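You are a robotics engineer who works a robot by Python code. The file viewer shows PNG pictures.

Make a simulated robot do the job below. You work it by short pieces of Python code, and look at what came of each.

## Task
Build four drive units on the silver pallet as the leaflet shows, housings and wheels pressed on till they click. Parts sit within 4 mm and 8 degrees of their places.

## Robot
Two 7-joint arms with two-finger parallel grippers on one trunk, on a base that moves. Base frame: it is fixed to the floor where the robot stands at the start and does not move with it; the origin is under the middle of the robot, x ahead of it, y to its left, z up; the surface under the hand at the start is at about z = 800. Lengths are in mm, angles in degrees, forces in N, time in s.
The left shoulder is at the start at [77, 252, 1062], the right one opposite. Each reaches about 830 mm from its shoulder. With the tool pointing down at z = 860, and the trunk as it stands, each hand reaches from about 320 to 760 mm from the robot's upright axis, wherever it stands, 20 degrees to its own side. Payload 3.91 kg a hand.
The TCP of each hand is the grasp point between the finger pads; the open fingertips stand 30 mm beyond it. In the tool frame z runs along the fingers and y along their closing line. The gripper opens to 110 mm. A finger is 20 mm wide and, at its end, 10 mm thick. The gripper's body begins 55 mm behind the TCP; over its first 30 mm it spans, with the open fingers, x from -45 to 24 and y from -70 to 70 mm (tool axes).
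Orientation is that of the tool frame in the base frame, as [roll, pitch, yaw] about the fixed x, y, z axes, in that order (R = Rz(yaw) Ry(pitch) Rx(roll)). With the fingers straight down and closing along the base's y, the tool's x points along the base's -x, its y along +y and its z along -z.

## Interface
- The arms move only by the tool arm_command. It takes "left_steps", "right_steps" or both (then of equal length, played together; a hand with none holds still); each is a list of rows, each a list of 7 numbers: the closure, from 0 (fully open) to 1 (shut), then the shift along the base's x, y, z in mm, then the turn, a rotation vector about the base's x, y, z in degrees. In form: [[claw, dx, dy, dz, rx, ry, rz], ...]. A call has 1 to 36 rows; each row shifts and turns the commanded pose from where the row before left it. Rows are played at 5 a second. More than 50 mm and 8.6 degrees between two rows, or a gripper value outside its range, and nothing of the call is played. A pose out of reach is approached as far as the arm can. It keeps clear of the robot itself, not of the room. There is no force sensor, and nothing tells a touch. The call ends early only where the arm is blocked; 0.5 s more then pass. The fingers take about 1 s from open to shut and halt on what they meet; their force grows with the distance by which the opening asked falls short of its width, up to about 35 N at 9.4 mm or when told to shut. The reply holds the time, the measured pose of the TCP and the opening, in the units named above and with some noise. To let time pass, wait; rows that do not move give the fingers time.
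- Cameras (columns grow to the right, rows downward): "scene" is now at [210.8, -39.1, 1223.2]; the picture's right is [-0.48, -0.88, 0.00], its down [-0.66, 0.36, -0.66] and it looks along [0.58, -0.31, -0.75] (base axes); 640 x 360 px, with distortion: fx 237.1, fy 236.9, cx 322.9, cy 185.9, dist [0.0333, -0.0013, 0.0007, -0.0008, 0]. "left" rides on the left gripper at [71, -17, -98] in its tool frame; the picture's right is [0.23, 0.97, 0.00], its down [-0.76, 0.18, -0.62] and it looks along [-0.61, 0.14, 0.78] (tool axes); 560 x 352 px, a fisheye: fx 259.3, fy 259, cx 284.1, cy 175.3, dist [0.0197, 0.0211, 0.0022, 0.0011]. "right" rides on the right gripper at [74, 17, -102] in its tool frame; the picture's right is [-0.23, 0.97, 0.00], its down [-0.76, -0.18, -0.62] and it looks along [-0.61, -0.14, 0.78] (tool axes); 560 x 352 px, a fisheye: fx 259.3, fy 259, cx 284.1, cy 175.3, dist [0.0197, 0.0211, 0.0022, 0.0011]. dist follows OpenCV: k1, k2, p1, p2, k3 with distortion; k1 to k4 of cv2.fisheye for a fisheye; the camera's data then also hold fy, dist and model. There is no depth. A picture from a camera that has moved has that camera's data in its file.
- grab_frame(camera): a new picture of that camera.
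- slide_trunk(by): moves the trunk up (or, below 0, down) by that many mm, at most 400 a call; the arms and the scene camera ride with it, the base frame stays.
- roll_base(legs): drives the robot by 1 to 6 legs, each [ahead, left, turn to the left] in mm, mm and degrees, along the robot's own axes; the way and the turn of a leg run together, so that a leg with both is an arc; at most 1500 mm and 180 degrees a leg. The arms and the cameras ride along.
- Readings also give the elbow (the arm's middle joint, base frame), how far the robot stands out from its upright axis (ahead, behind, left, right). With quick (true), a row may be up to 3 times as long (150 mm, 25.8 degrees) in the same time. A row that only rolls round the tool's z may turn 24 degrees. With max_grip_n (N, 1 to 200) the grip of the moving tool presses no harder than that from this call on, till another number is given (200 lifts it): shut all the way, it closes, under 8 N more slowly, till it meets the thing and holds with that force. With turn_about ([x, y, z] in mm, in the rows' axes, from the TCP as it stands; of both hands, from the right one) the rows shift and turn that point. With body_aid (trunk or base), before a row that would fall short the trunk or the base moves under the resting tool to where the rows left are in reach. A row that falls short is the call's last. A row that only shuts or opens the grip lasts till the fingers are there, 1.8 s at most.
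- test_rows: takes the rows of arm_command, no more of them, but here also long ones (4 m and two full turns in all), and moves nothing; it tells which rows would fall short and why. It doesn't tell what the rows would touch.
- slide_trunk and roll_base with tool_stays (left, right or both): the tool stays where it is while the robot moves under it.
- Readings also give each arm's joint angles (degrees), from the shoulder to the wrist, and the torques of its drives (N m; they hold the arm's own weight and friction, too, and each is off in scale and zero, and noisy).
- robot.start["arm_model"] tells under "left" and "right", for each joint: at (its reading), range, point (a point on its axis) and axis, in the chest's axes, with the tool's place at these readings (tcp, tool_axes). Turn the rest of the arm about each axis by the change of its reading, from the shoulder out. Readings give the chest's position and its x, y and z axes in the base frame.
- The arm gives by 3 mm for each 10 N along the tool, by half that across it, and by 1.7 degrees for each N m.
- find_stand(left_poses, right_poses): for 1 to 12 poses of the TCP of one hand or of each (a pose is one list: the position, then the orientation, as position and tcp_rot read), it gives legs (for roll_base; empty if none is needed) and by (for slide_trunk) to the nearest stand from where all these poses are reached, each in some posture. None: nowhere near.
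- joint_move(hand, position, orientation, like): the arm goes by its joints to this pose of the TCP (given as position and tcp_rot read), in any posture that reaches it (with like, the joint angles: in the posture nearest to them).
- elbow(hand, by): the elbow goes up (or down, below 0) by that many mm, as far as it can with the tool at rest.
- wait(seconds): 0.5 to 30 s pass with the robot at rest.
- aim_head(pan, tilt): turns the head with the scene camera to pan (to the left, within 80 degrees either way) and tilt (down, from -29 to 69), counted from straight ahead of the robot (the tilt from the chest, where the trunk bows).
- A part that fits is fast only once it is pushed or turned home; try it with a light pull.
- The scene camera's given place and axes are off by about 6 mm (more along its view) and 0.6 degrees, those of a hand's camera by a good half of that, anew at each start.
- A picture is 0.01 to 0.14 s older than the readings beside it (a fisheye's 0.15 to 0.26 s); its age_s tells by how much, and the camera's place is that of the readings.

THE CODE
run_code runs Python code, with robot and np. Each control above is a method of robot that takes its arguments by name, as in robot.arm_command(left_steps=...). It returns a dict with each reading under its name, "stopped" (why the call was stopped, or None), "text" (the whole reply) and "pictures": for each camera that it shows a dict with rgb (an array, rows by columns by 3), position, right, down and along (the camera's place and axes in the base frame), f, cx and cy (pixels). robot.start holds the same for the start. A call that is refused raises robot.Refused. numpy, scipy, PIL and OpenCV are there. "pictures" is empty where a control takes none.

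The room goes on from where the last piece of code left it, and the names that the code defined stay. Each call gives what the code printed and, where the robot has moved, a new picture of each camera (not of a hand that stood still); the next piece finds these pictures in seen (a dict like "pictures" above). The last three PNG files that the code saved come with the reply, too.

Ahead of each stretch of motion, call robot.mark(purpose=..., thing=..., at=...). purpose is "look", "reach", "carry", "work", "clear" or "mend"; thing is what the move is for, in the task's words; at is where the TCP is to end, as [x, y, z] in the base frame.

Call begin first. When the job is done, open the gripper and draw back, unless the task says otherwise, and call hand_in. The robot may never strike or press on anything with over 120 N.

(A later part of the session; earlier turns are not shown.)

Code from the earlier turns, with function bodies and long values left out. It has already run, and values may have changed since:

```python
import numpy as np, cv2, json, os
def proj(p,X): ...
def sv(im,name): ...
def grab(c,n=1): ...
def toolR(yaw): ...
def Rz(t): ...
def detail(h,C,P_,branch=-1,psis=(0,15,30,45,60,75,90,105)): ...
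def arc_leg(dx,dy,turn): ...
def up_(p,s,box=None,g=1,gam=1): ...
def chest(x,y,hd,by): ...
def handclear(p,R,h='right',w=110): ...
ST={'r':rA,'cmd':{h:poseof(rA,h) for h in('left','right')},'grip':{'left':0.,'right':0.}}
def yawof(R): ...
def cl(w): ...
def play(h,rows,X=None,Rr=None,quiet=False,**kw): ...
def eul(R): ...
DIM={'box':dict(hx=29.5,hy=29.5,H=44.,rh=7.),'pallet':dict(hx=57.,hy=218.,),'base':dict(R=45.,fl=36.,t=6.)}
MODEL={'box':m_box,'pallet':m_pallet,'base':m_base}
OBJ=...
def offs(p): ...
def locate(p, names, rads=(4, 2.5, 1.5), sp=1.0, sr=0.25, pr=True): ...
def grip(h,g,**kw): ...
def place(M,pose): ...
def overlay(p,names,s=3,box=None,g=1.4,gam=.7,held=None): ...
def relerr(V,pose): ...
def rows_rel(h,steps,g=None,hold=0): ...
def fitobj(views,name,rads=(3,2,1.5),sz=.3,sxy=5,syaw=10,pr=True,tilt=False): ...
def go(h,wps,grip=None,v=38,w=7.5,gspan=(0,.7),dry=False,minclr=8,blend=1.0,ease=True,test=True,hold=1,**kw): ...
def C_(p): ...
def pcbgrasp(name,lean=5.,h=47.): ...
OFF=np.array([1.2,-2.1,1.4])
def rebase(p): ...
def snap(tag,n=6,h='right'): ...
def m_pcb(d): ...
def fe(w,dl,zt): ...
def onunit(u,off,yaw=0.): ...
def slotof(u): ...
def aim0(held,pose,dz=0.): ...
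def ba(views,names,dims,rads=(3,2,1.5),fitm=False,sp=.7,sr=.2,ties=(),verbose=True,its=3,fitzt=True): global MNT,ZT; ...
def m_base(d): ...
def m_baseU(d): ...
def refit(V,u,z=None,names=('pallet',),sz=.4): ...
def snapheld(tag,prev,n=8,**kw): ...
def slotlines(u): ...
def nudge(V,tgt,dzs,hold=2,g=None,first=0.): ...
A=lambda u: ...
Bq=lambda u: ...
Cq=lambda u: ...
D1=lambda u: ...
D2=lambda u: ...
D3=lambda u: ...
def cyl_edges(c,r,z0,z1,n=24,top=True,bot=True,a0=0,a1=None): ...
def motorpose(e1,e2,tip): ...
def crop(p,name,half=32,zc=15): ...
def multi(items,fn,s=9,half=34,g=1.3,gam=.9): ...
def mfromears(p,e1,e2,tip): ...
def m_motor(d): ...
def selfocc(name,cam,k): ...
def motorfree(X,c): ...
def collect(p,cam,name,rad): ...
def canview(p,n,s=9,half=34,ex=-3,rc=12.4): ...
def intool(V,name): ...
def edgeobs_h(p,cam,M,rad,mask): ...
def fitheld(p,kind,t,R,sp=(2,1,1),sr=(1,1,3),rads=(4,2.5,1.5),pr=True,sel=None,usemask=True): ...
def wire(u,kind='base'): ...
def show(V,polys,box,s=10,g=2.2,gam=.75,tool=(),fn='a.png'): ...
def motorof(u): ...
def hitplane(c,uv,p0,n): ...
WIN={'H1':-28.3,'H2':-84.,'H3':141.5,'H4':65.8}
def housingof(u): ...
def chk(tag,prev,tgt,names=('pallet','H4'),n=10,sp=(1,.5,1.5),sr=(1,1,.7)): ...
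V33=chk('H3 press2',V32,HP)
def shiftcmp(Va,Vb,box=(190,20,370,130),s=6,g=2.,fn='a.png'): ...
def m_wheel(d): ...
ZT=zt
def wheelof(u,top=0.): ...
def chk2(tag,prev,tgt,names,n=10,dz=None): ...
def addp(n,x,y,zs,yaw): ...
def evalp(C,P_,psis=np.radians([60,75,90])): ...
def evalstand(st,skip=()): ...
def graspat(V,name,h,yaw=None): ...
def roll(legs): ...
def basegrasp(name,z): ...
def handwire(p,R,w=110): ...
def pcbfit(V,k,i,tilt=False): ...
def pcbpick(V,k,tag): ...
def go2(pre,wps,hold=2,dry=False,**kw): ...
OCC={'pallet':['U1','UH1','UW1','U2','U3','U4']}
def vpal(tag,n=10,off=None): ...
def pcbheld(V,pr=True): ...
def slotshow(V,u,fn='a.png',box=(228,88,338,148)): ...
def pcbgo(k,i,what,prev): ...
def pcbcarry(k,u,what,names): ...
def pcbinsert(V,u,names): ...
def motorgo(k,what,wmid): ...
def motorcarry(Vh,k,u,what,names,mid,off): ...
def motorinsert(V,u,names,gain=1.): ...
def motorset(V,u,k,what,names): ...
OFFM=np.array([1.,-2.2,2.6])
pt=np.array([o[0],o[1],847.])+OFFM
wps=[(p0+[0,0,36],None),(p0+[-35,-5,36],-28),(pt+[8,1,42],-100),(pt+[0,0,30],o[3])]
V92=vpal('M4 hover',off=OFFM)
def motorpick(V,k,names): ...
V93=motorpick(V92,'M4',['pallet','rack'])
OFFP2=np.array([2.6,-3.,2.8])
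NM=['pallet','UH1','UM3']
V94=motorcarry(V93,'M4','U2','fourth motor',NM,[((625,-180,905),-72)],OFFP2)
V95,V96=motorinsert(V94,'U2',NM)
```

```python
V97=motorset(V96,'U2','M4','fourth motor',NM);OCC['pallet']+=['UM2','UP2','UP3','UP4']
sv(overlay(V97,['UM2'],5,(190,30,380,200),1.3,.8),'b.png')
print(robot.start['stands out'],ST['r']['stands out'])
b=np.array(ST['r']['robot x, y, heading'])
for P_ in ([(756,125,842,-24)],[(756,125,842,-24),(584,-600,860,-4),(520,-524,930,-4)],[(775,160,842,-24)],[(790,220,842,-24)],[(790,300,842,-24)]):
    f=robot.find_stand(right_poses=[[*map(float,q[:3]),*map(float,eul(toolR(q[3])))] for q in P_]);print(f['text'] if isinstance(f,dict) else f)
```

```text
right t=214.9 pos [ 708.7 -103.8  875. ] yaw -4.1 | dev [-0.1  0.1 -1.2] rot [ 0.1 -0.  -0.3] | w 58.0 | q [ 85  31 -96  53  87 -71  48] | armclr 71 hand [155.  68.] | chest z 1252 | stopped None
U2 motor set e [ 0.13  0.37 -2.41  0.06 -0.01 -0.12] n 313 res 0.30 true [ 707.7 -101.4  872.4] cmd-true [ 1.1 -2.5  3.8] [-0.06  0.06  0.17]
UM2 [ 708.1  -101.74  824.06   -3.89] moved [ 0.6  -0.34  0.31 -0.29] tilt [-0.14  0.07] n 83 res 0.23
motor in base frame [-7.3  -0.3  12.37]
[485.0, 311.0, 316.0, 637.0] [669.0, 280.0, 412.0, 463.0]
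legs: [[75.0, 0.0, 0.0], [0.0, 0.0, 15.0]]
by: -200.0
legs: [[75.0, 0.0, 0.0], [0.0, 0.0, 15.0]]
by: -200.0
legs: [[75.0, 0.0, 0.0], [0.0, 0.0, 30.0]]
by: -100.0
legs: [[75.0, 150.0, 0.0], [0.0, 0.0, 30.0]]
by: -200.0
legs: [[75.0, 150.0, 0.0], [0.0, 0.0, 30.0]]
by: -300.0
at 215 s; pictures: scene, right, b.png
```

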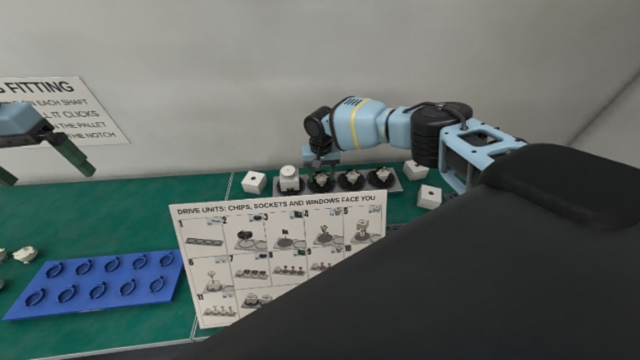

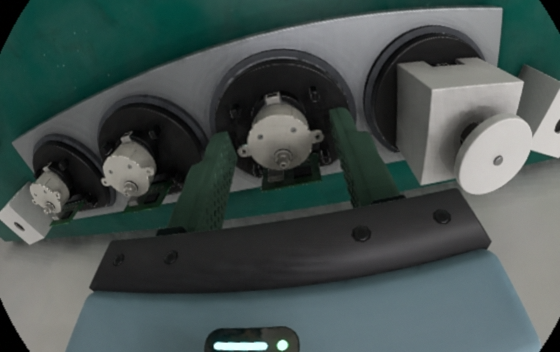

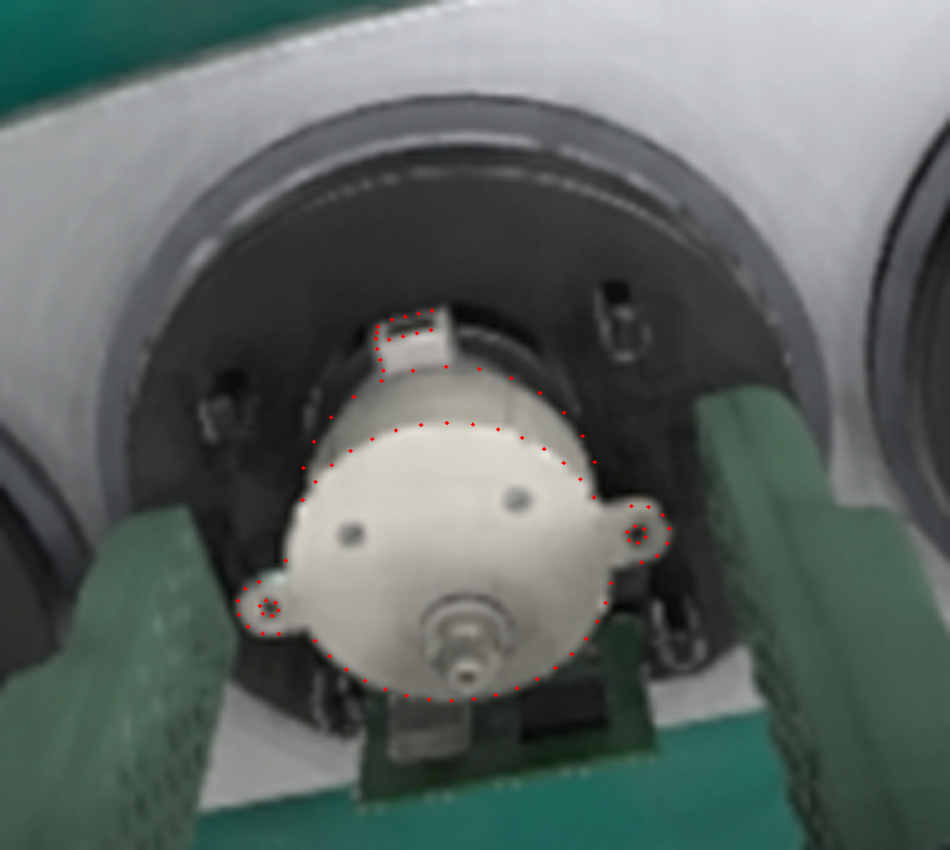

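```python
SC=(127,-25,38,175);b=np.array(ST['r']['robot x, y, heading']);dh=SC[2]-b[2]
o=OBJ['H4']['pose'];want=np.array([o[0]-14,o[1]-12,936.])
pB=np.r_[b[:2],0]+Rz(np.radians(-dh))@(want-np.r_[SC[:2],0]);print(pB,o[3]-dh)
dxy=Rz(np.radians(-b[2]))[:2,:2]@(np.array(SC[:2])-b[:2]);leg=arc_leg(dxy[0],dxy[1],float(dh));print(leg)
for f in (0,.25,.5,.75,1):
    bb=b*(1-f)+f*np.array(SC[:3]);Rr=Rz(np.radians(bb[2]-b[2]));pp_=np.r_[bb[:2],0]+Rr@(pB-np.r_[b[:2],0]);C=chest(*bb,175)
    print(f,pp_.round(),np.round(handclear(pp_,toolR(o[3]-dh*(1-f)),w=80)),detail('right',C,(*pp_,o[3]-dh*(1-f)),psis=(75,90,105)))
C=chest(*SC);print(np.round(handclear(np.r_[o[:2],840],toolR(o[3]),w=80)),detail('right',C,(o[0],o[1],840,o[3]),psis=(60,75,90,105)))
for P_ in [(721,-449,840,96),(721,-449,920,96),(590,-437,840,61.7),(590,-437,925,61.7),(708,-208,867,-94.8),(715,-102,867,85.8),(520,-524,858,-50),(520,-524,930,-50),(584,-600,858,-50)]: print(P_,np.round(handclear(np.array(P_[:3],float),toolR(P_[3]),w=78)),detail('right',C,P_,psis=(75,90,105)))
```

```text
[684.59403956 -74.09499051 936.        ] -41.80628590223778
[59.432669852493405, -38.736247668975096, 17.6]
0 [685. -74. 936.] [141.  86.] 75:c115,m39(j3)q7=96 90:c92,m35(j6)q7=96 105:c67,m26(j6)q7=94
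0.25 [705. -27. 936.] [152.  73.] 75:c115,m39(j3)q7=96 90:c89,m35(j6)q7=96 105:c59,m26(j6)q7=94
0.5 [721.  20. 936.] [159.  63.] 75:c110,m39(j3)q7=96 90:c84,m35(j6)q7=96 105:c53,m26(j6)q7=94
0.75 [733.  67. 936.] [164.  55.] 75:c109,m39(j3)q7=96 90:c85,m35(j6)q7=96 105:c57,m26(j6)q7=94
1 [742. 114. 936.] [165.  51.] 75:c111,m39(j3)q7=96 90:c90,m35(j6)q7=96 105:c66,m26(j6)q7=94
[205.  38.] 60:c84,m25(j3)q7=85 75:c71,m41(j3)q7=86 90:c55,m43(j6)q7=86 105:c37,m37(j6)q7=84
(721, -449, 840, 96) [320.   8.] 75:c161,m23(j1)q7=-79 90:c154,m35(j1)q7=-81 105:c144,m33(j6)q7=-84
(721, -449, 920, 96) [312.   8.] 75:c173,m28(j3)q7=-77 90:c167,m18(j1)q7=-78 90:c167,m16(j3)q7=-78 105:c157,m25(j6)q7=-81 105:c157,m12(j3)q7=-81
(590, -437, 840, 61.7) [230. 139.] 75:c179,m1(j1)q7=-33 75:c179,m12(j3)q7=-33 90:c176,m14(j1)q7=-38 90:c176,m11(j3)q7=-38 105:c170,m25(j1)q7=-45 105:c170,m5(j2)q7=-45
(590, -437, 925, 61.7) [212. 139.] 75:c183,m19(j2)q7=-33 90:c181,m3(j1)q7=-36 90:c181,m14(j2)q7=-36 105:c176,m18(j1)q7=-41 105:c176,m8(j2)q7=-41
(708, -208, 867, -94.8) [180.  44.] 75:c143,m17(j7)q7=154 90:c130,m20(j7)q7=151 105:c114,m25(j7)q7=146
(715, -102, 867, 85.8) [173.  46.] 75:c121,m44(j3)q7=-15 90:c102,m39(j6)q7=-18 105:c81,m29(j6)q7=-22
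(520, -524, 858, -50) [240. 208.] 75:c183,m5(j2)q7=59 90:c183,m6(j1)q7=54 105:c180,m18(j1)q7=49
(520, -524, 930, -50) [230. 208.] 75:c183,m3(j2)q7=59 105:c182,m12(j1)q7=52
(584, -600, 858, -50) [328. 137.] 75:c181,m16(j2)q7=43 90:c179,m11(j1)q7=41 90:c179,m11(j2)q7=41 105:c173,m22(j1)q7=38 105:c173,m6(j2)q7=38
at 215 s; pictures: none, as the robot has not moved
```

```python
SC=(134,-20,35.5,175);dh=SC[2]-b[2]
pB=np.r_[b[:2],0]+Rz(np.radians(-dh))@(want-np.r_[SC[:2],0]);print(pB,o[3]-dh)
dxy=Rz(np.radians(-b[2]))[:2,:2]@(np.array(SC[:2])-b[:2]);leg=arc_leg(dxy[0],dxy[1],float(dh));print(leg)
p0=ST['cmd']['right'][0]
robot.mark(purpose='reach',thing='second housing',at=[float(o[0]),float(o[1]),842.])
r=go('right',[(p0+[0,0,38],None),(pB,o[3]-dh)],grip=cl(78),gspan=(.1,.9),v=32,w=8.2,hold=0)
r=roll([leg])
V98=vpal('H4 from above',off=OFF)
sv(overlay(V98,['pallet','H4','UH1','UW1'],2,None,1.2,.8),'a.png')
```

```text
[678.28626872 -49.6504488  936.        ] -39.30628590223778
[68.75270075086328, -36.252469124046534, 15.100000000000001]
right t=217.4 pos [678.8 -48.9 935.8] yaw -39.6 | dev [ 0.5  0.8 -0.2] rot [ 0.1 -0.1 -0.3] | w 77.9 | q [ 92  30 -97  66  88 -76  96] | armclr 95 hand [130.  95.] | chest z 1252 | stopped None
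[ 56.5 -20.2  20.4] -> [132.4 -16.   34.8] None
right t=219.2 pos [742.5 114.8 935.5] yaw -24.5 | dev [ 0.5  4.7 -0.5] rot [ 0.  -0.2  0.4] | w 77.9 | q [ 92  30 -97  66  88 -76  96] | armclr 99 hand [165.  51.] | chest z 1252 | stopped None
at 219 s; pictures: scene, right, left, a.png
```

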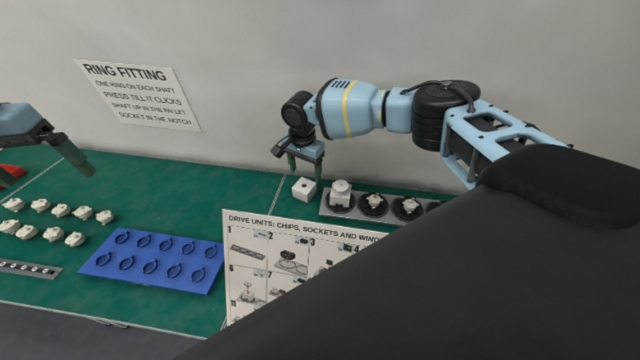

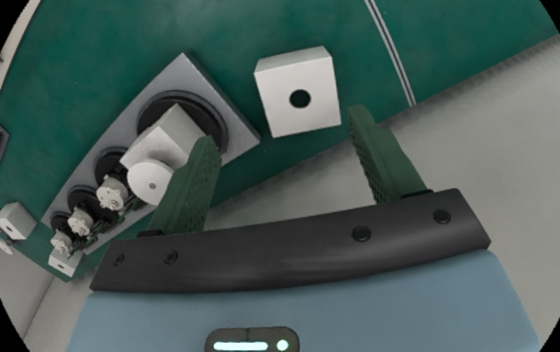

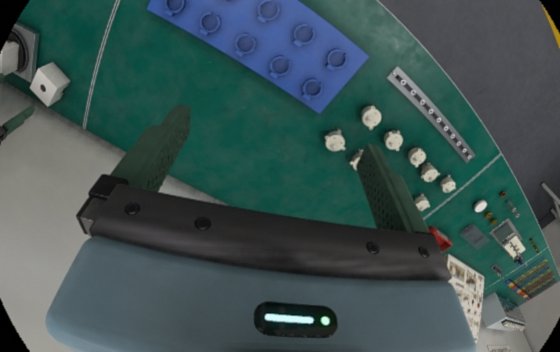

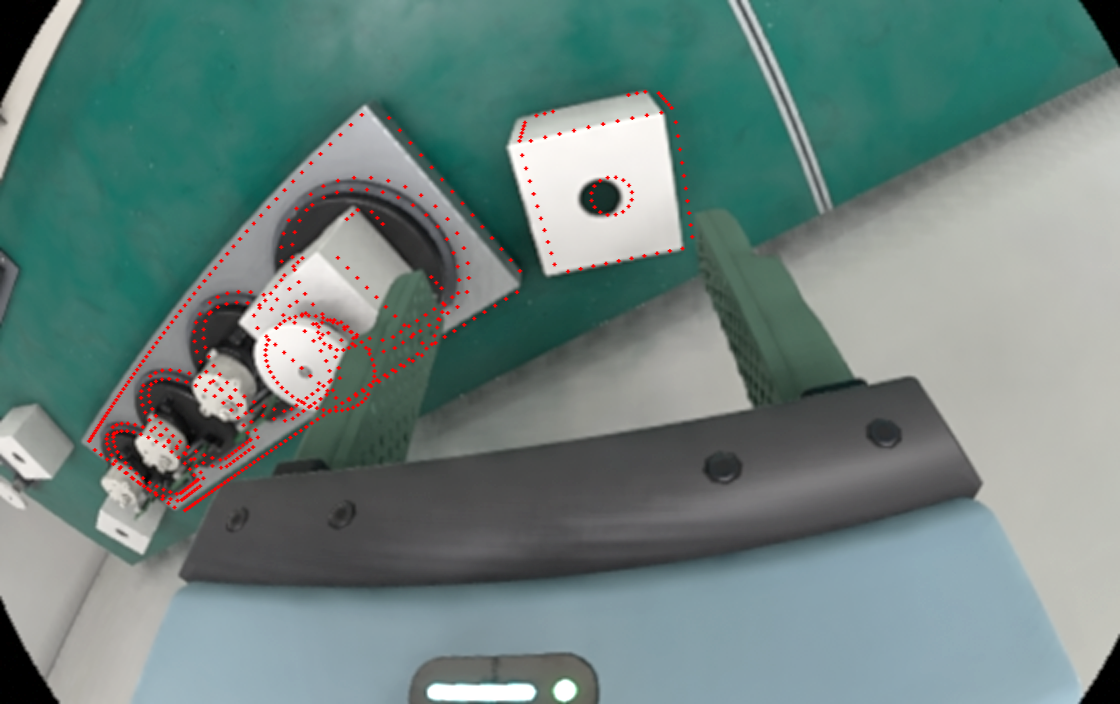

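```python
ST['cmd']['right']=(np.array([742.2,113.9,936.]),toolR(-24.2))
V98=vpal('H4 from above',off=OFF)
locate(V98,['pallet','H4','UH1'],sp=3,sr=.3,rads=(6,4,2.5,1.5));fitobj([V98],'H4',rads=(2,1.5))
sv(overlay(V98,['pallet','H4','UH1','UW1'],2,None,1.2,.8),'a.png')
o=OBJ['H4']['pose'];op,oR=offs(V98);tg=np.array([o[0],o[1],ZT+43.5])+op;Rg=toolR(yawof(oR@toolR(o[3])));print(tg,yawof(Rg))
rows=go('right',[(tg+[0,0,52],Rg),(tg,Rg)],grip=cl(72),gspan=(.5,1),v=28,dry=True)
# window check: left-hand camera and older views
L5=grab('left',8);sv(up_(L5,10,(10,45,90,120),1.3,.8),'b.png')
```

```text
H4 from above e [ 2.02  0.22 -1.42 -0.02 -0.1  -0.21] n 234 res 0.15 true [743.  116.2 933.2] cmd-true [-0.8 -2.3  2.8] [0.02 0.15 0.26]
H4 [756.   125.64 796.35 -24.3 ] moved [ 0.01  0.1  -0.14 -0.1 ] tilt [0. 0.] n 74 res 0.22
[755.18115251 123.32878124 842.81223664] -24.046531199043898
rows 6 clear leaflet/wall [167.  39.] every row is in reach
at 219 s; pictures: scene, a.png, b.png
```

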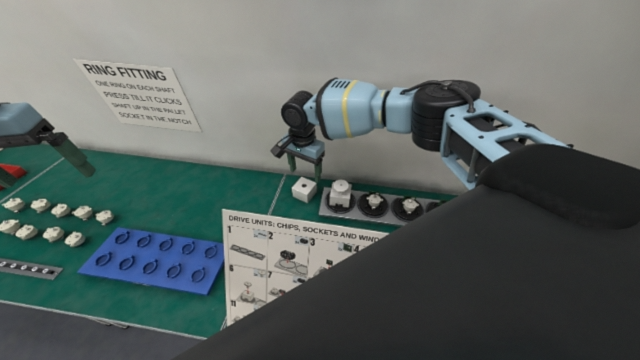

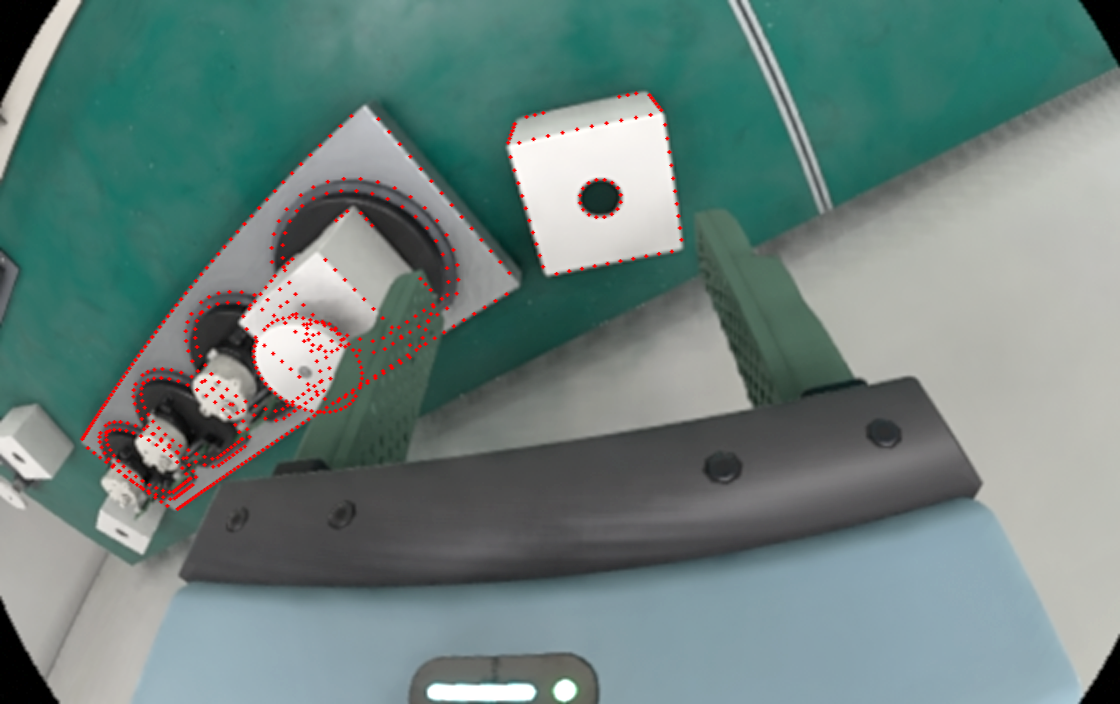

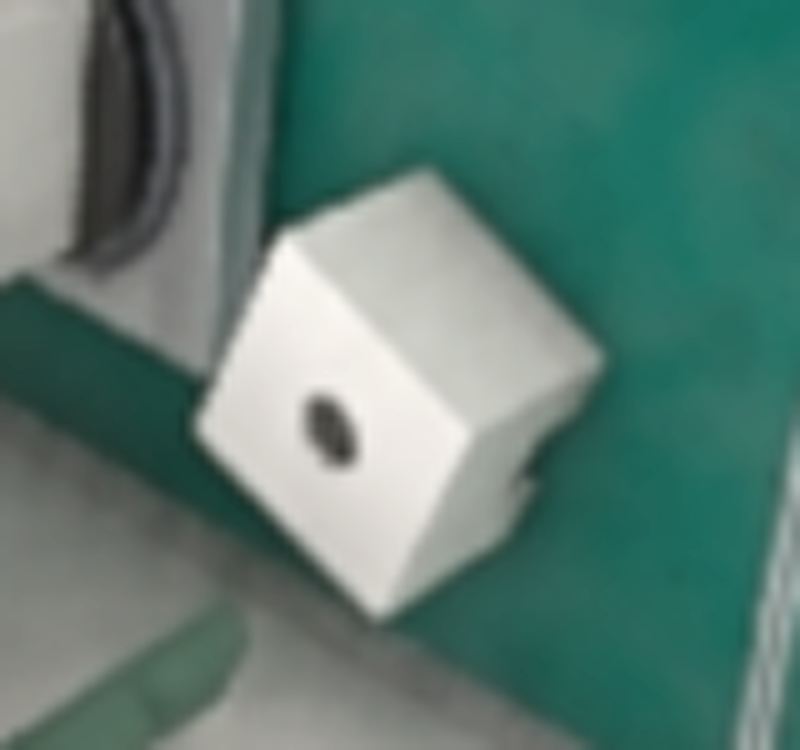

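```python
r=go('right',[(tg+[0,0,52],Rg),(tg,Rg)],grip=cl(72),gspan=(.5,1),v=28,hold=0)
r=grip('right',1.0,max_grip_n=35)
def boxheld(V,k,names,tag):
    W=snap(tag,10);W['e']=V['e'].copy();W['occ']=V.get('occ',{});W['full']=V.get('full')
    if names: locate(W,names,sp=1.5,sr=.15)
    OBJ[k]['pose'][3]=WIN[k]-180+((OBJ[k]['pose'][3]-WIN[k]+45)%90-45);t,R=intool(W,k);print('expected',t.round(2),OBJ[k]['pose'])
    fitheld(W,'box',t,R,sp=(2,1,1),sr=(.5,.5,3));return W
V99=boxheld(V98,'H4',['pallet','UH1'],'H4 held')
sv(overlay(V99,[],3,(130,20,450,260),1.1,1,held=V99['held']),'b.png')
assert 57.5<ST['r']['right_grip_width']<60
OFFC=np.array([-.3,-2.,2.8]);HP2=housingof('U2')+[0,0,.4,0]
p,R=aim0(V99['held'],HP2,46.);p=p-OFF+OFFC;print(p,yawof(R));p0=ST['cmd']['right'][0]
wps=[(p0+[-2,0,62],-22),(p0+[-16,-45,106],0),(p+[-2,45,33],yawof(R)-22),(p+[0,3,16],R),(p,R)]
rows=go('right',wps,v=36,w=8.2,dry=True);d=np.cumsum(np.array(rows)[:,1:7],0);print(np.c_[p0+d[:,:3],d[:,5]-24].round())
```

```text
right t=220.8 pos [755.6 123.3 842.6] yaw -24.5 | dev [ 0.4 -0.  -0.2] rot [-0.  -0.1 -0.5] | w 72.5 | q [ 82  21 -96  46  86 -69  86] | armclr 62 hand [204.  38.] | chest z 1252 | stopped None
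right t=221.8 pos [755.6 123.1 842.5] yaw -24.5 | dev [ 0.4 -0.2 -0.3] rot [-0.1 -0.2 -0.5] | w 58.7 | q [ 82  21 -96  46  86 -69  86] | armclr 62 hand [204.  38.] | chest z 1252 | stopped None
H4 held e [ 0.93  0.86 -1.2  -0.11 -0.02 -0.26] n 105 res 0.12 true [754.9 126.3 840.2] cmd-true [ 0.3 -3.   2.6] [0.11 0.07 0.31]
expected [-1.19 -0.09 43.87] [ 756.00142542  125.64412852  796.35049046 -114.30204282]
held box [-1.07 -0.14 44.41] rot [-1.000e-02  0.000e+00 -8.981e+01] d [ 0.12 -0.06  0.54  0.08 -0.09 -0.13] sd [0.18 0.21 0.21 0.32 0.17 0.25] n 58 res 0.33
[ 714.88892447 -104.95782792  916.96576431] 86.20858819593023
rows 18 clear leaflet/wall [149.  39.] every row is in reach
[[ 755.  123.  851.  -24.]
 [ 754.  123.  877.  -23.]
 [ 752.  118.  905.  -19.]
 [ 747.  104.  924.  -12.]
 [ 742.   88.  939.   -5.]
 [ 738.   71.  948.    3.]
 [ 735.   54.  949.   11.]
 [ 731.   37.  949.   19.]
 [ 728.   20.  949.   27.]
 [ 725.    3.  949.   35.]
 [ 722.  -14.  950.   43.]
 [ 718.  -30.  950.   51.]
 [ 715.  -47.  950.   58.]
 [ 714.  -64.  948.   66.]
 [ 714.  -79.  942.   74.]
 [ 714.  -93.  935.   82.]
 [ 715. -103.  923.   86.]
 [ 715. -105.  917.   86.]]
at 222 s; pictures: scene, right, b.png
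```

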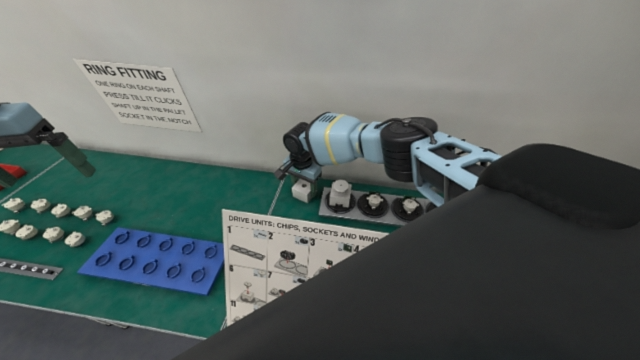

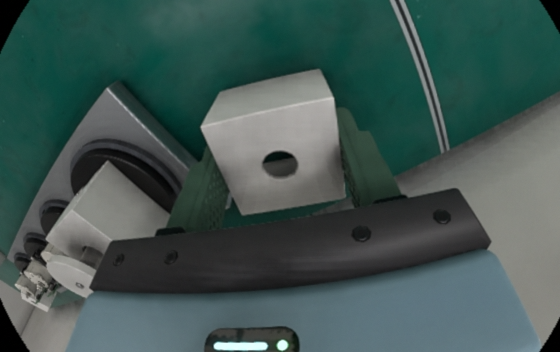

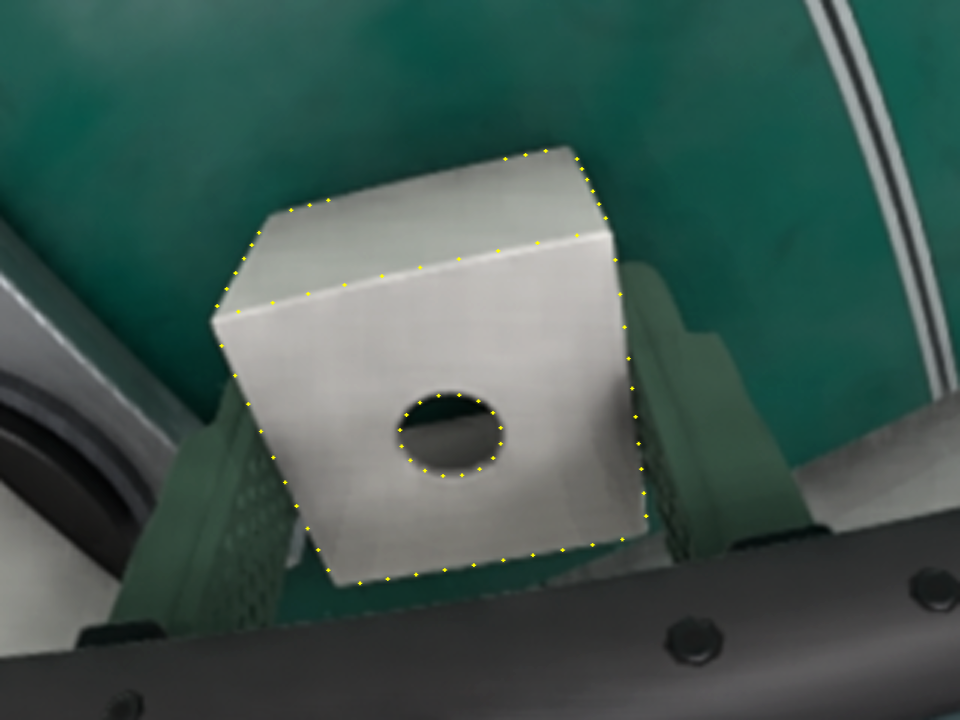

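```python
robot.mark(purpose='carry',thing='second housing',at=[float(a) for a in p-[0,0,46]])
r=go('right',wps,v=36,w=8.2,hold=2)
OBJ['H4old']=OBJ.pop('H4')
V100=vpal('H4 over U2',off=OFFC,n=12)
fitheld(V100,*V99['held'],sp=(1,.5,.3),sr=(.5,1,.5))
locate(V100,['pallet','UM3'],sp=2,sr=.2,rads=(5,3,2,1.5));relerr(V100,HP2)
sv(overlay(V100,['pallet','UM3'],2,None,1.5,.7,held=V100['held']),'b.png')
show(V100,wire('U2')+wire('U3'),(190,0,380,130),s=6,g=2.6)
```

```text
right t=225.9 pos [ 716.5 -105.8  915.3] yaw 85.9 | dev [ 1.6 -0.8 -1.7] rot [ 0.1 -0.  -0.3] | w 58.7 | q [  91   67 -103   99   83  -70  -16] | armclr 134 hand [193.  44.] | chest z 1252 | stopped None
held box [-0.96 -0.21 44.48] rot [ -0.59   0.42 -89.93] d [ 0.11 -0.07  0.07  0.1   0.63  0.13] sd [0.17 0.19 0.17 0.3  0.2  0.22] n 56 res 0.35
H4 over U2 e [ 2.62 -2.78 -0.57  0.04  0.08 -0.21] n 56 res 0.28 true [ 716.3 -105.6  915. ] cmd-true [-1.4  0.7  2. ] [-0.04 -0.03  0.26]
part - place: d [ 1.33 -2.68 46.76] rot [-0.6  -0.07 -0.39]
at 226 s; pictures: scene, right, b.png, a.png
```

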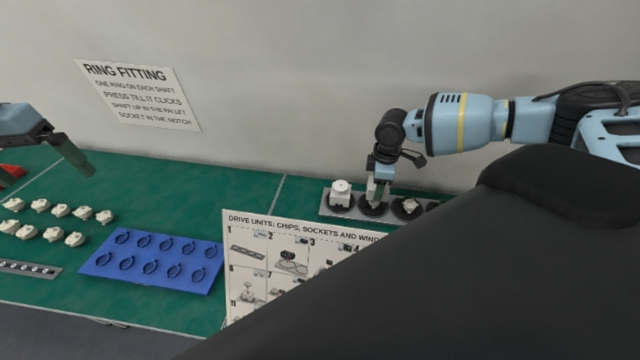

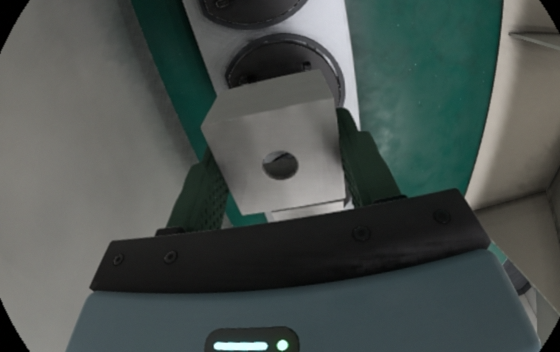

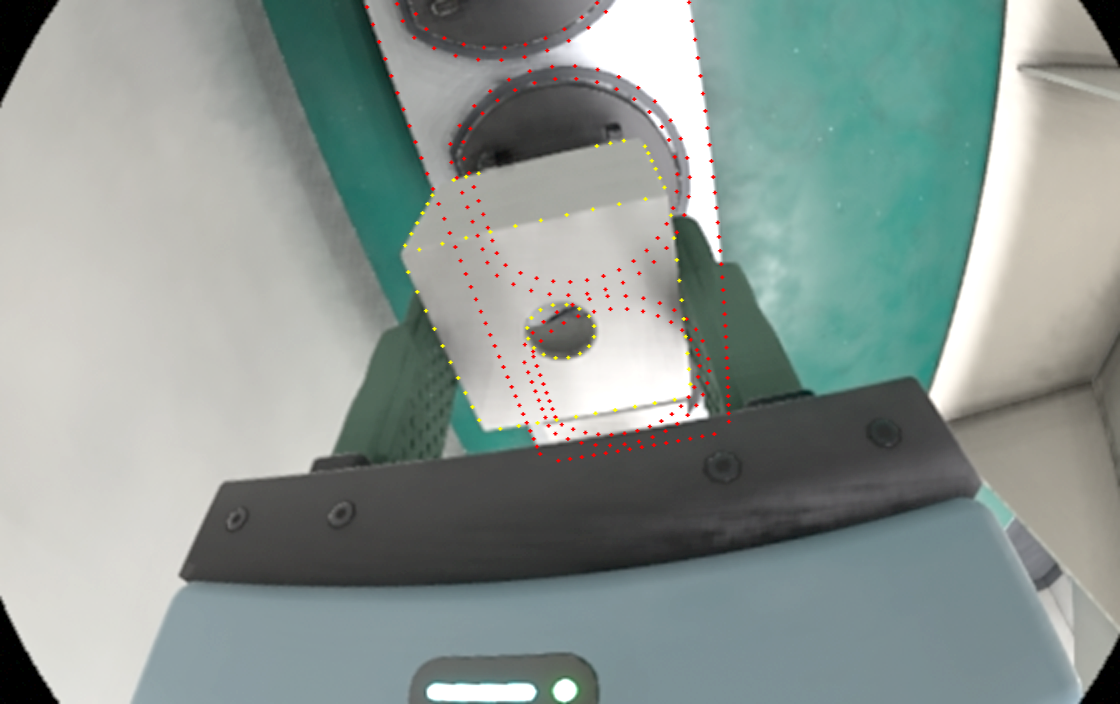

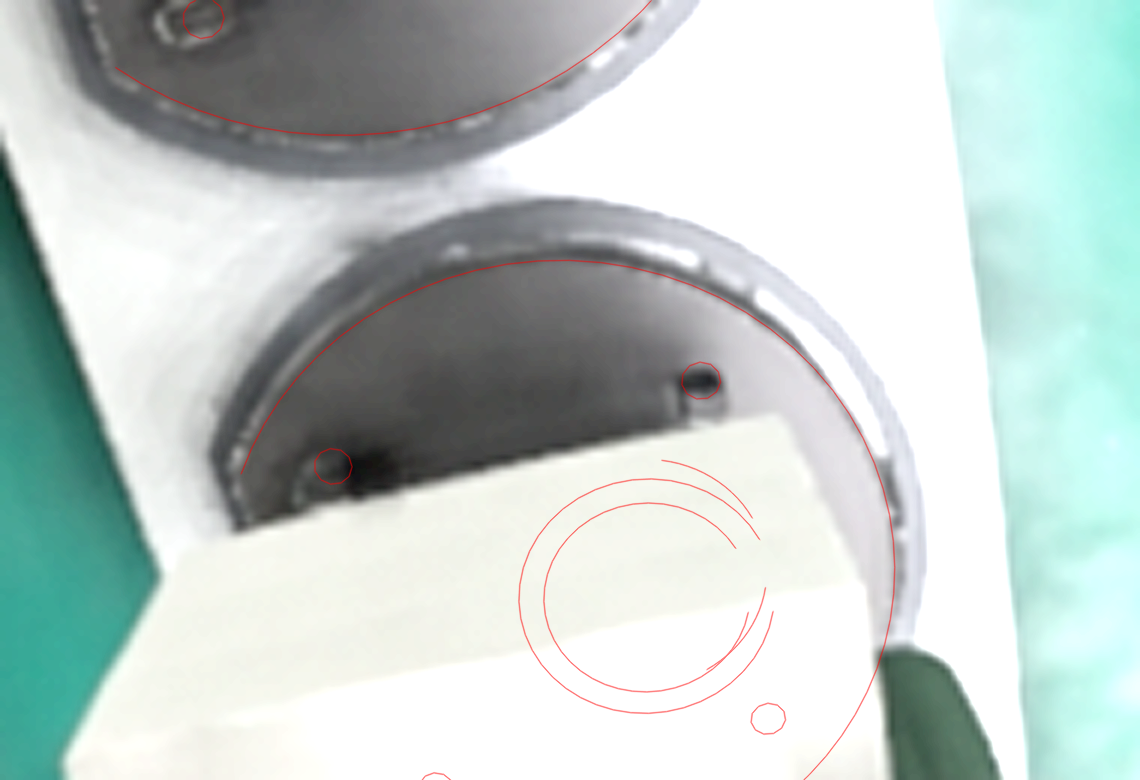

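```python
def usedpts(V,names,box,s,g=1.8):
    im=up_(V,s,box,g,.75);cam=C_(V)
    for nm in names:
        k,uv,n=collect(V,cam,nm,1.5);o=OBJ[nm];X=place(MODEL[o['kind']](DIM[o['kind']]),o['pose'])[0][k];m=proj(cam,X)
        for a,b_ in zip(uv,m):
            cv2.circle(im,tuple(((a-box[:2]+.5)*s).round().astype(int).tolist()),3,(0,255,0),1);cv2.circle(im,tuple(((b_-box[:2]+.5)*s).round().astype(int).tolist()),1,(255,0,0),-1)
    return im
sv(usedpts(V100,['pallet'],(175,0,375,135),6),'a.png')
for u in ('U2','U3'):
    o0=OBJ[u]['pose'].copy();V100['occ'][u]=['UM'+u[1],'UP'+u[1]];fitobj([V100],u,sz=.05,syaw=.2,rads=(2,1.5,1.2));OBJ[u]['pose']=o0
```

```text
U2 [ 715.52 -102.51  811.69   -3.59] moved [ 0.12 -0.61  0.    0.01] tilt [0. 0.] n 9 res 0.27
U3 [ 707.16 -207.1   811.7    -3.71] moved [-0.19  0.75  0.   -0.01] tilt [0. 0.] n 13 res 0.21
at 226 s; pictures: a.png
```

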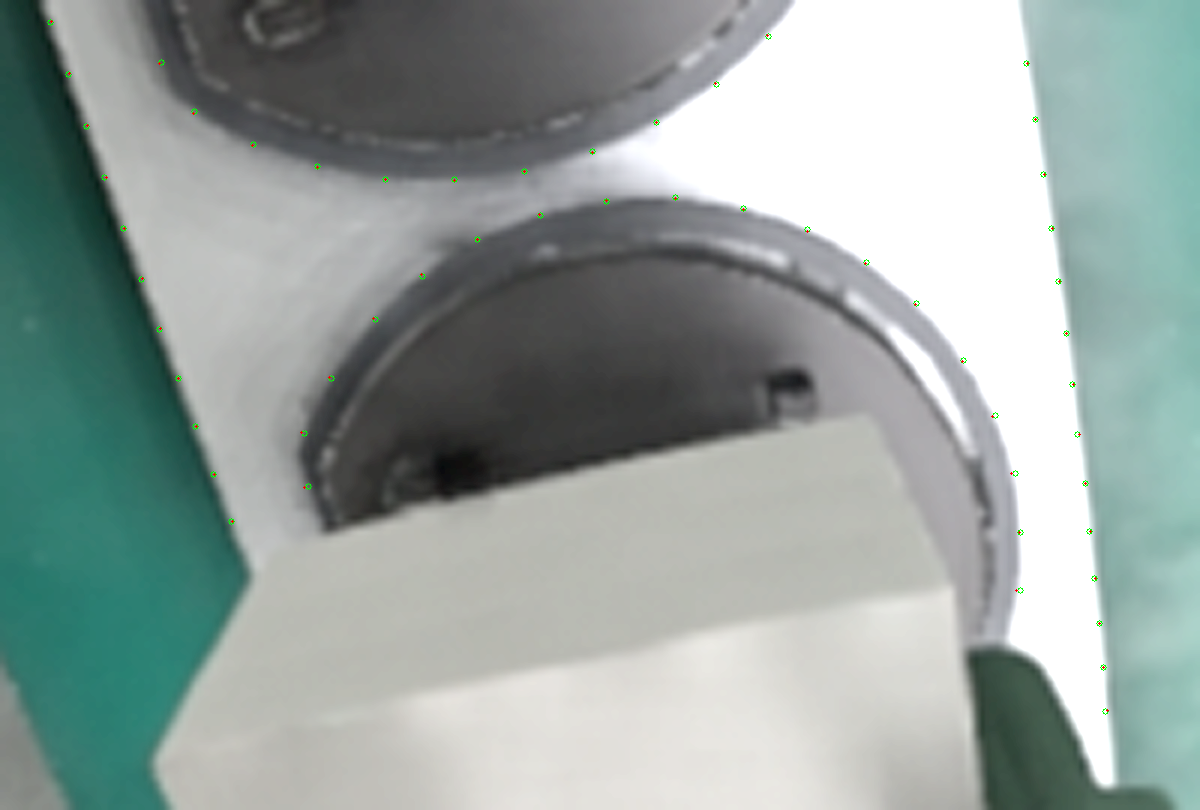

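```python
V100['held']=V99['held'];d,rv_=relerr(V100,HP2);dw=Rz(np.radians(HP2[3]))@d
r=play('right',rows_rel('right',[(-dw[0]*.9,-dw[1]*.9,-5,0,0,-rv_[2]),(0,0,-12),(0,0,-12),(0,0,-(d[2]-11-29))],hold=2))
def hchk(tag,prev,tgt,names,dz=0.,n=12):
    V=snapheld(tag,prev,n);V['e'][2]+=dz;locate(V,list(names),sp=3,sr=.25,rads=(5,3,2,1.5));W=dict(V);fitheld(W,*prev['held'],sp=(1,.5,1),sr=(.5,1,.5));relerr(V,tgt);return V
V101=hchk('H4 near',V100,HP2,['pallet'])
sv(usedpts(V101,['pallet'],(175,0,375,135),6),'a.png')
```

```text
part - place: d [ 1.26 -2.57 46.83] rot [ 0.03  0.03 -0.26]
right t=227.2 pos [ 715.6 -103.9  880. ] yaw 86.4 | dev [ 1.7 -1.3 -1.1] rot [ 0.2  0.1 -0.1] | w 58.7 | q [  87   64 -104   96   81  -65  -16] | armclr 126 hand [186.  45.] | chest z 1252 | stopped None
H4 near e [ 2.98 -2.02 -0.83  0.06  0.26 -0.08] n 52 res 0.26 true [ 715.7 -102.5  878.9] cmd-true [-1.8 -0.1  2.2] [-0.06 -0.21  0.13]
held box [-0.88 -0.19 44.38] rot [ -0.55   0.56 -89.93] d [ 0.19 -0.05 -0.03 -0.01  0.7   0.12] sd [0.19 0.19 0.21 0.31 0.22 0.23] n 53 res 0.33
part - place: d [ 0.3   0.52 10.74] rot [0.04 0.2  0.13]
at 227 s; pictures: scene, right, a.png
```

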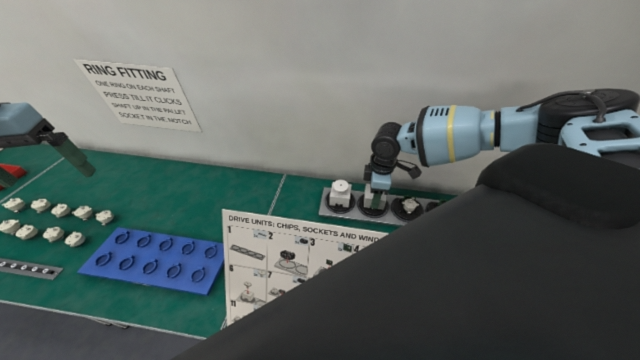

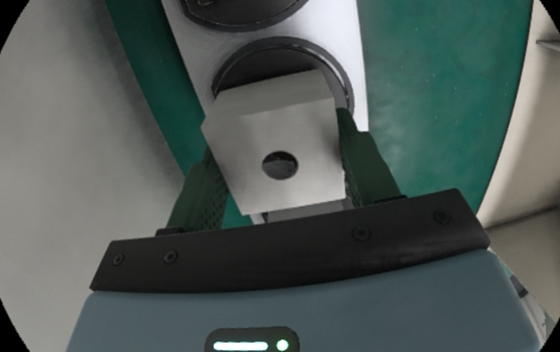

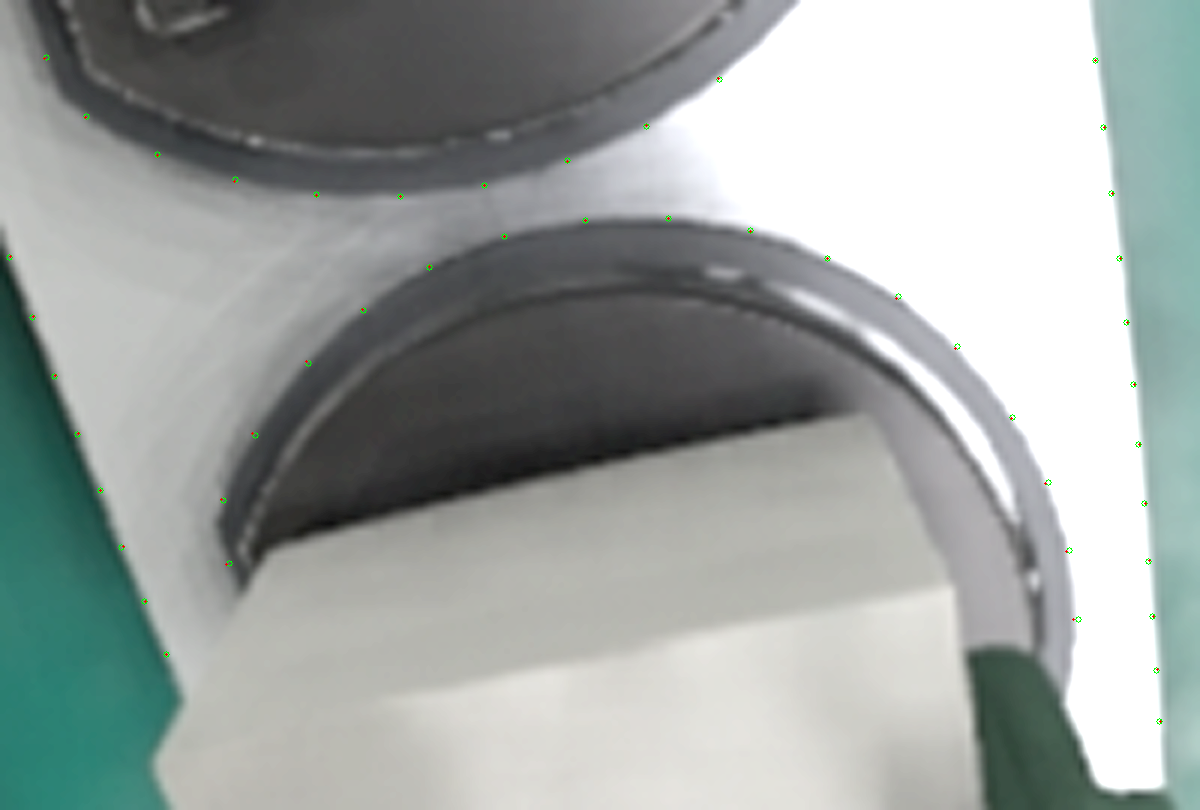

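```python
def hpress(V,tgt,names,what,gain=.8):
    d,_=relerr(V,tgt);dw=Rz(np.radians(tgt[3]))@d*gain;z=d[2]-3.8
    robot.mark(purpose='work',thing='press %s on'%what,at=[float(a) for a in ST['cmd']['right'][0]-[0,0,d[2]]])
    play('right',rows_rel('right',[(-dw[0],-dw[1],-.18*z),(0,0,-.45*z),(0,0,-.37*z)],hold=2))
    A=hchk(what+' on pins',V,tgt,names);d,_=relerr(A,tgt)
    if d[2]>5.3: print('NOT FREE');return A,None
    z=d[2]+9.8
    r=play('right',rows_rel('right',[(0,0,-z/5)]*5,hold=2));print(r['right_joint torques'])
    B=hchk(what+' pressed',A,tgt,names,dz=9.8);return A,B
V102,V103=hpress(V101,HP2,['pallet'],'second housing')
sv(usedpts(V103 if V103 is not None else V102,['pallet'],(175,0,375,135),6),'a.png')
```

```text
part - place: d [ 0.3   0.52 10.74] rot [0.04 0.2  0.13]
right t=228.3 pos [ 716.8 -104.2  873.6] yaw 86.4 | dev [ 3.2 -1.2 -0.6] rot [ 0.2  0.1 -0.1] | w 58.7 | q [  86   64 -104   96   81  -65  -17] | armclr 124 hand [185.  44.] | chest z 1252 | stopped None
second housing on pins e [ 3.14 -1.95 -0.27  0.09  0.29 -0.11] n 53 res 0.32 true [ 715.6 -102.8  872.5] cmd-true [-1.9 -0.2  1.7] [-0.09 -0.24  0.16]
held box [-0.98 -0.17 44.44] rot [ -0.46   0.47 -89.88] d [ 0.09 -0.03  0.03 -0.01  0.58  0.07] sd [0.19 0.19 0.21 0.31 0.21 0.22] n 54 res 0.39
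part - place: d [0.18 0.21 4.37] rot [0.07 0.24 0.11]
part - place: d [0.18 0.21 4.37] rot [0.07 0.24 0.11]
right t=229.8 pos [ 715.5 -103.8  869.7] yaw 86.4 | dev [ 1.9 -0.8  9.7] rot [ 0.1  0.1 -0.1] | w 58.7 | q [  86   64 -103   95   80  -64  -17] | armclr 123 hand [183.  45.] | chest z 1252 | stopped None
[5.62, 0.89, 1.3, -0.73, -0.14, 1.07, 0.03]
second housing pressed e [ 2.84 -2.25 10.4   0.02  0.29 -0.14] n 53 res 0.27 true [ 715.3 -103.1  869. ] cmd-true [-1.6  0.2 -9. ] [-0.02 -0.24  0.19]
held box [-1.01 -0.17 44.43] rot [ -0.29   0.53 -89.97] d [ 0.06 -0.03  0.02 -0.16  0.51  0.16] sd [0.18 0.19 0.21 0.31 0.2  0.22] n 54 res 0.29
part - place: d [-0.1  -0.17  0.86] rot [-0.01  0.24  0.07]
at 230 s; pictures: scene, right, a.png
```

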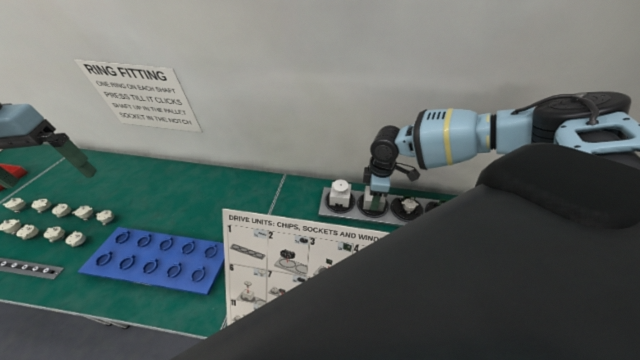

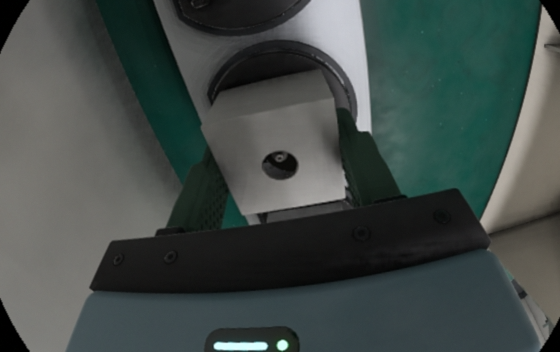

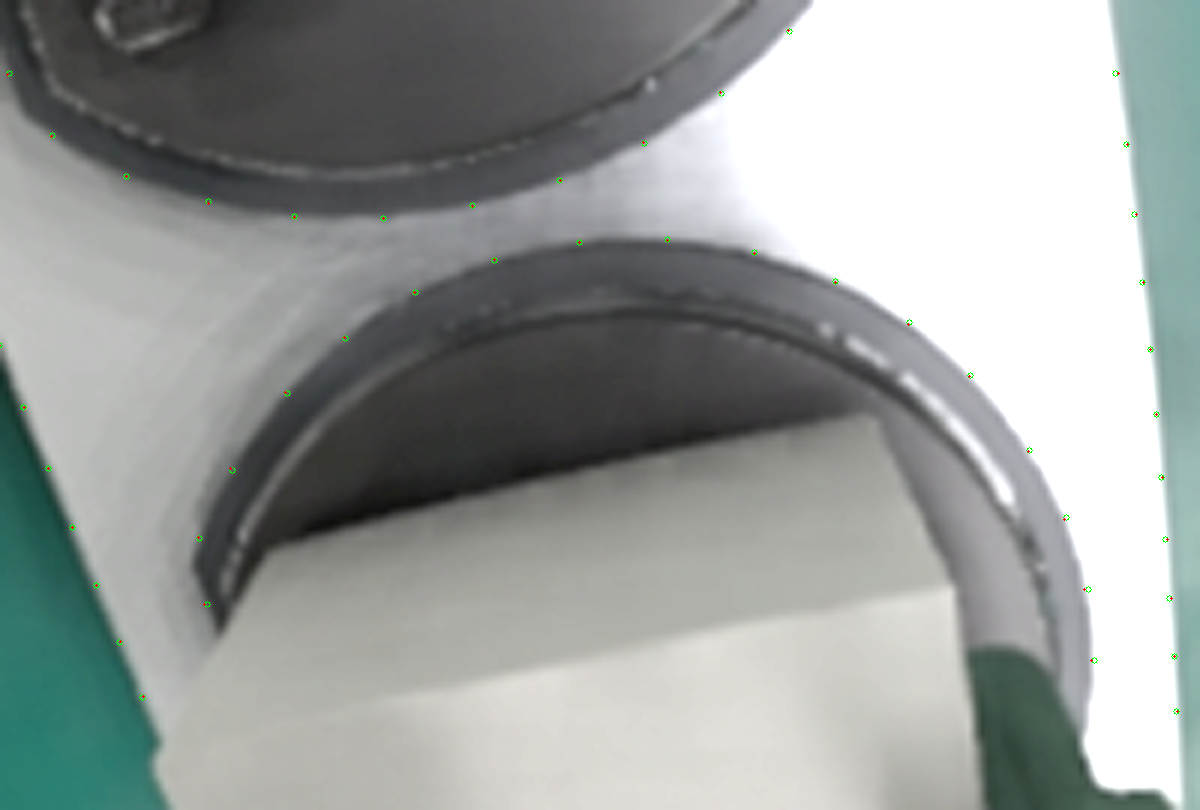

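```python
def hpull(B,tgt,names,what,lift=3.2,base=2.2):
    z=base-offs(B)[0][2]+lift
    robot.mark(purpose='work',thing='light pull on '+what,at=[float(a) for a in ST['cmd']['right'][0]+[0,0,z]])
    play('right',rows_rel('right',[(0,0,z*.37),(0,0,z*.37),(0,0,z*.26)],hold=2))
    return hchk(what+' pull',B,tgt,names,dz=-(z-lift))
V104=hpull(V103,HP2,['pallet'],'second housing')
shiftcmp(V103,V104,(190,20,370,130),6,2.4)
sv(np.hstack([up_(V,14,(255,143,305,187),3,.7) for V in (V33,V103,V104)]),'b.png')
```

```text
right t=230.9 pos [ 715.1 -104.3  874.5] yaw 86.4 | dev [ 1.5 -1.3  0.1] rot [ 0.3 -0.  -0.1] | w 58.7 | q [  86   64 -103   96   80  -65  -17] | armclr 124 hand [184.  45.] | chest z 1253 | stopped None
second housing pull e [ 3.06 -2.21 -0.7   0.07  0.28 -0.13] n 52 res 0.33 true [ 715.5 -103.1  872.3] cmd-true [-1.9  0.1  2.1] [-0.07 -0.23  0.18]
held box [-1.03 -0.17 44.47] rot [ -0.42   0.43 -89.93] d [ 0.04 -0.03  0.06 -0.01  0.53  0.12] sd [0.18 0.19 0.21 0.3  0.2  0.22] n 54 res 0.30
part - place: d [ 0.12 -0.07  4.16] rot [0.05 0.23 0.08]
at 231 s; pictures: scene, right, a.png
```

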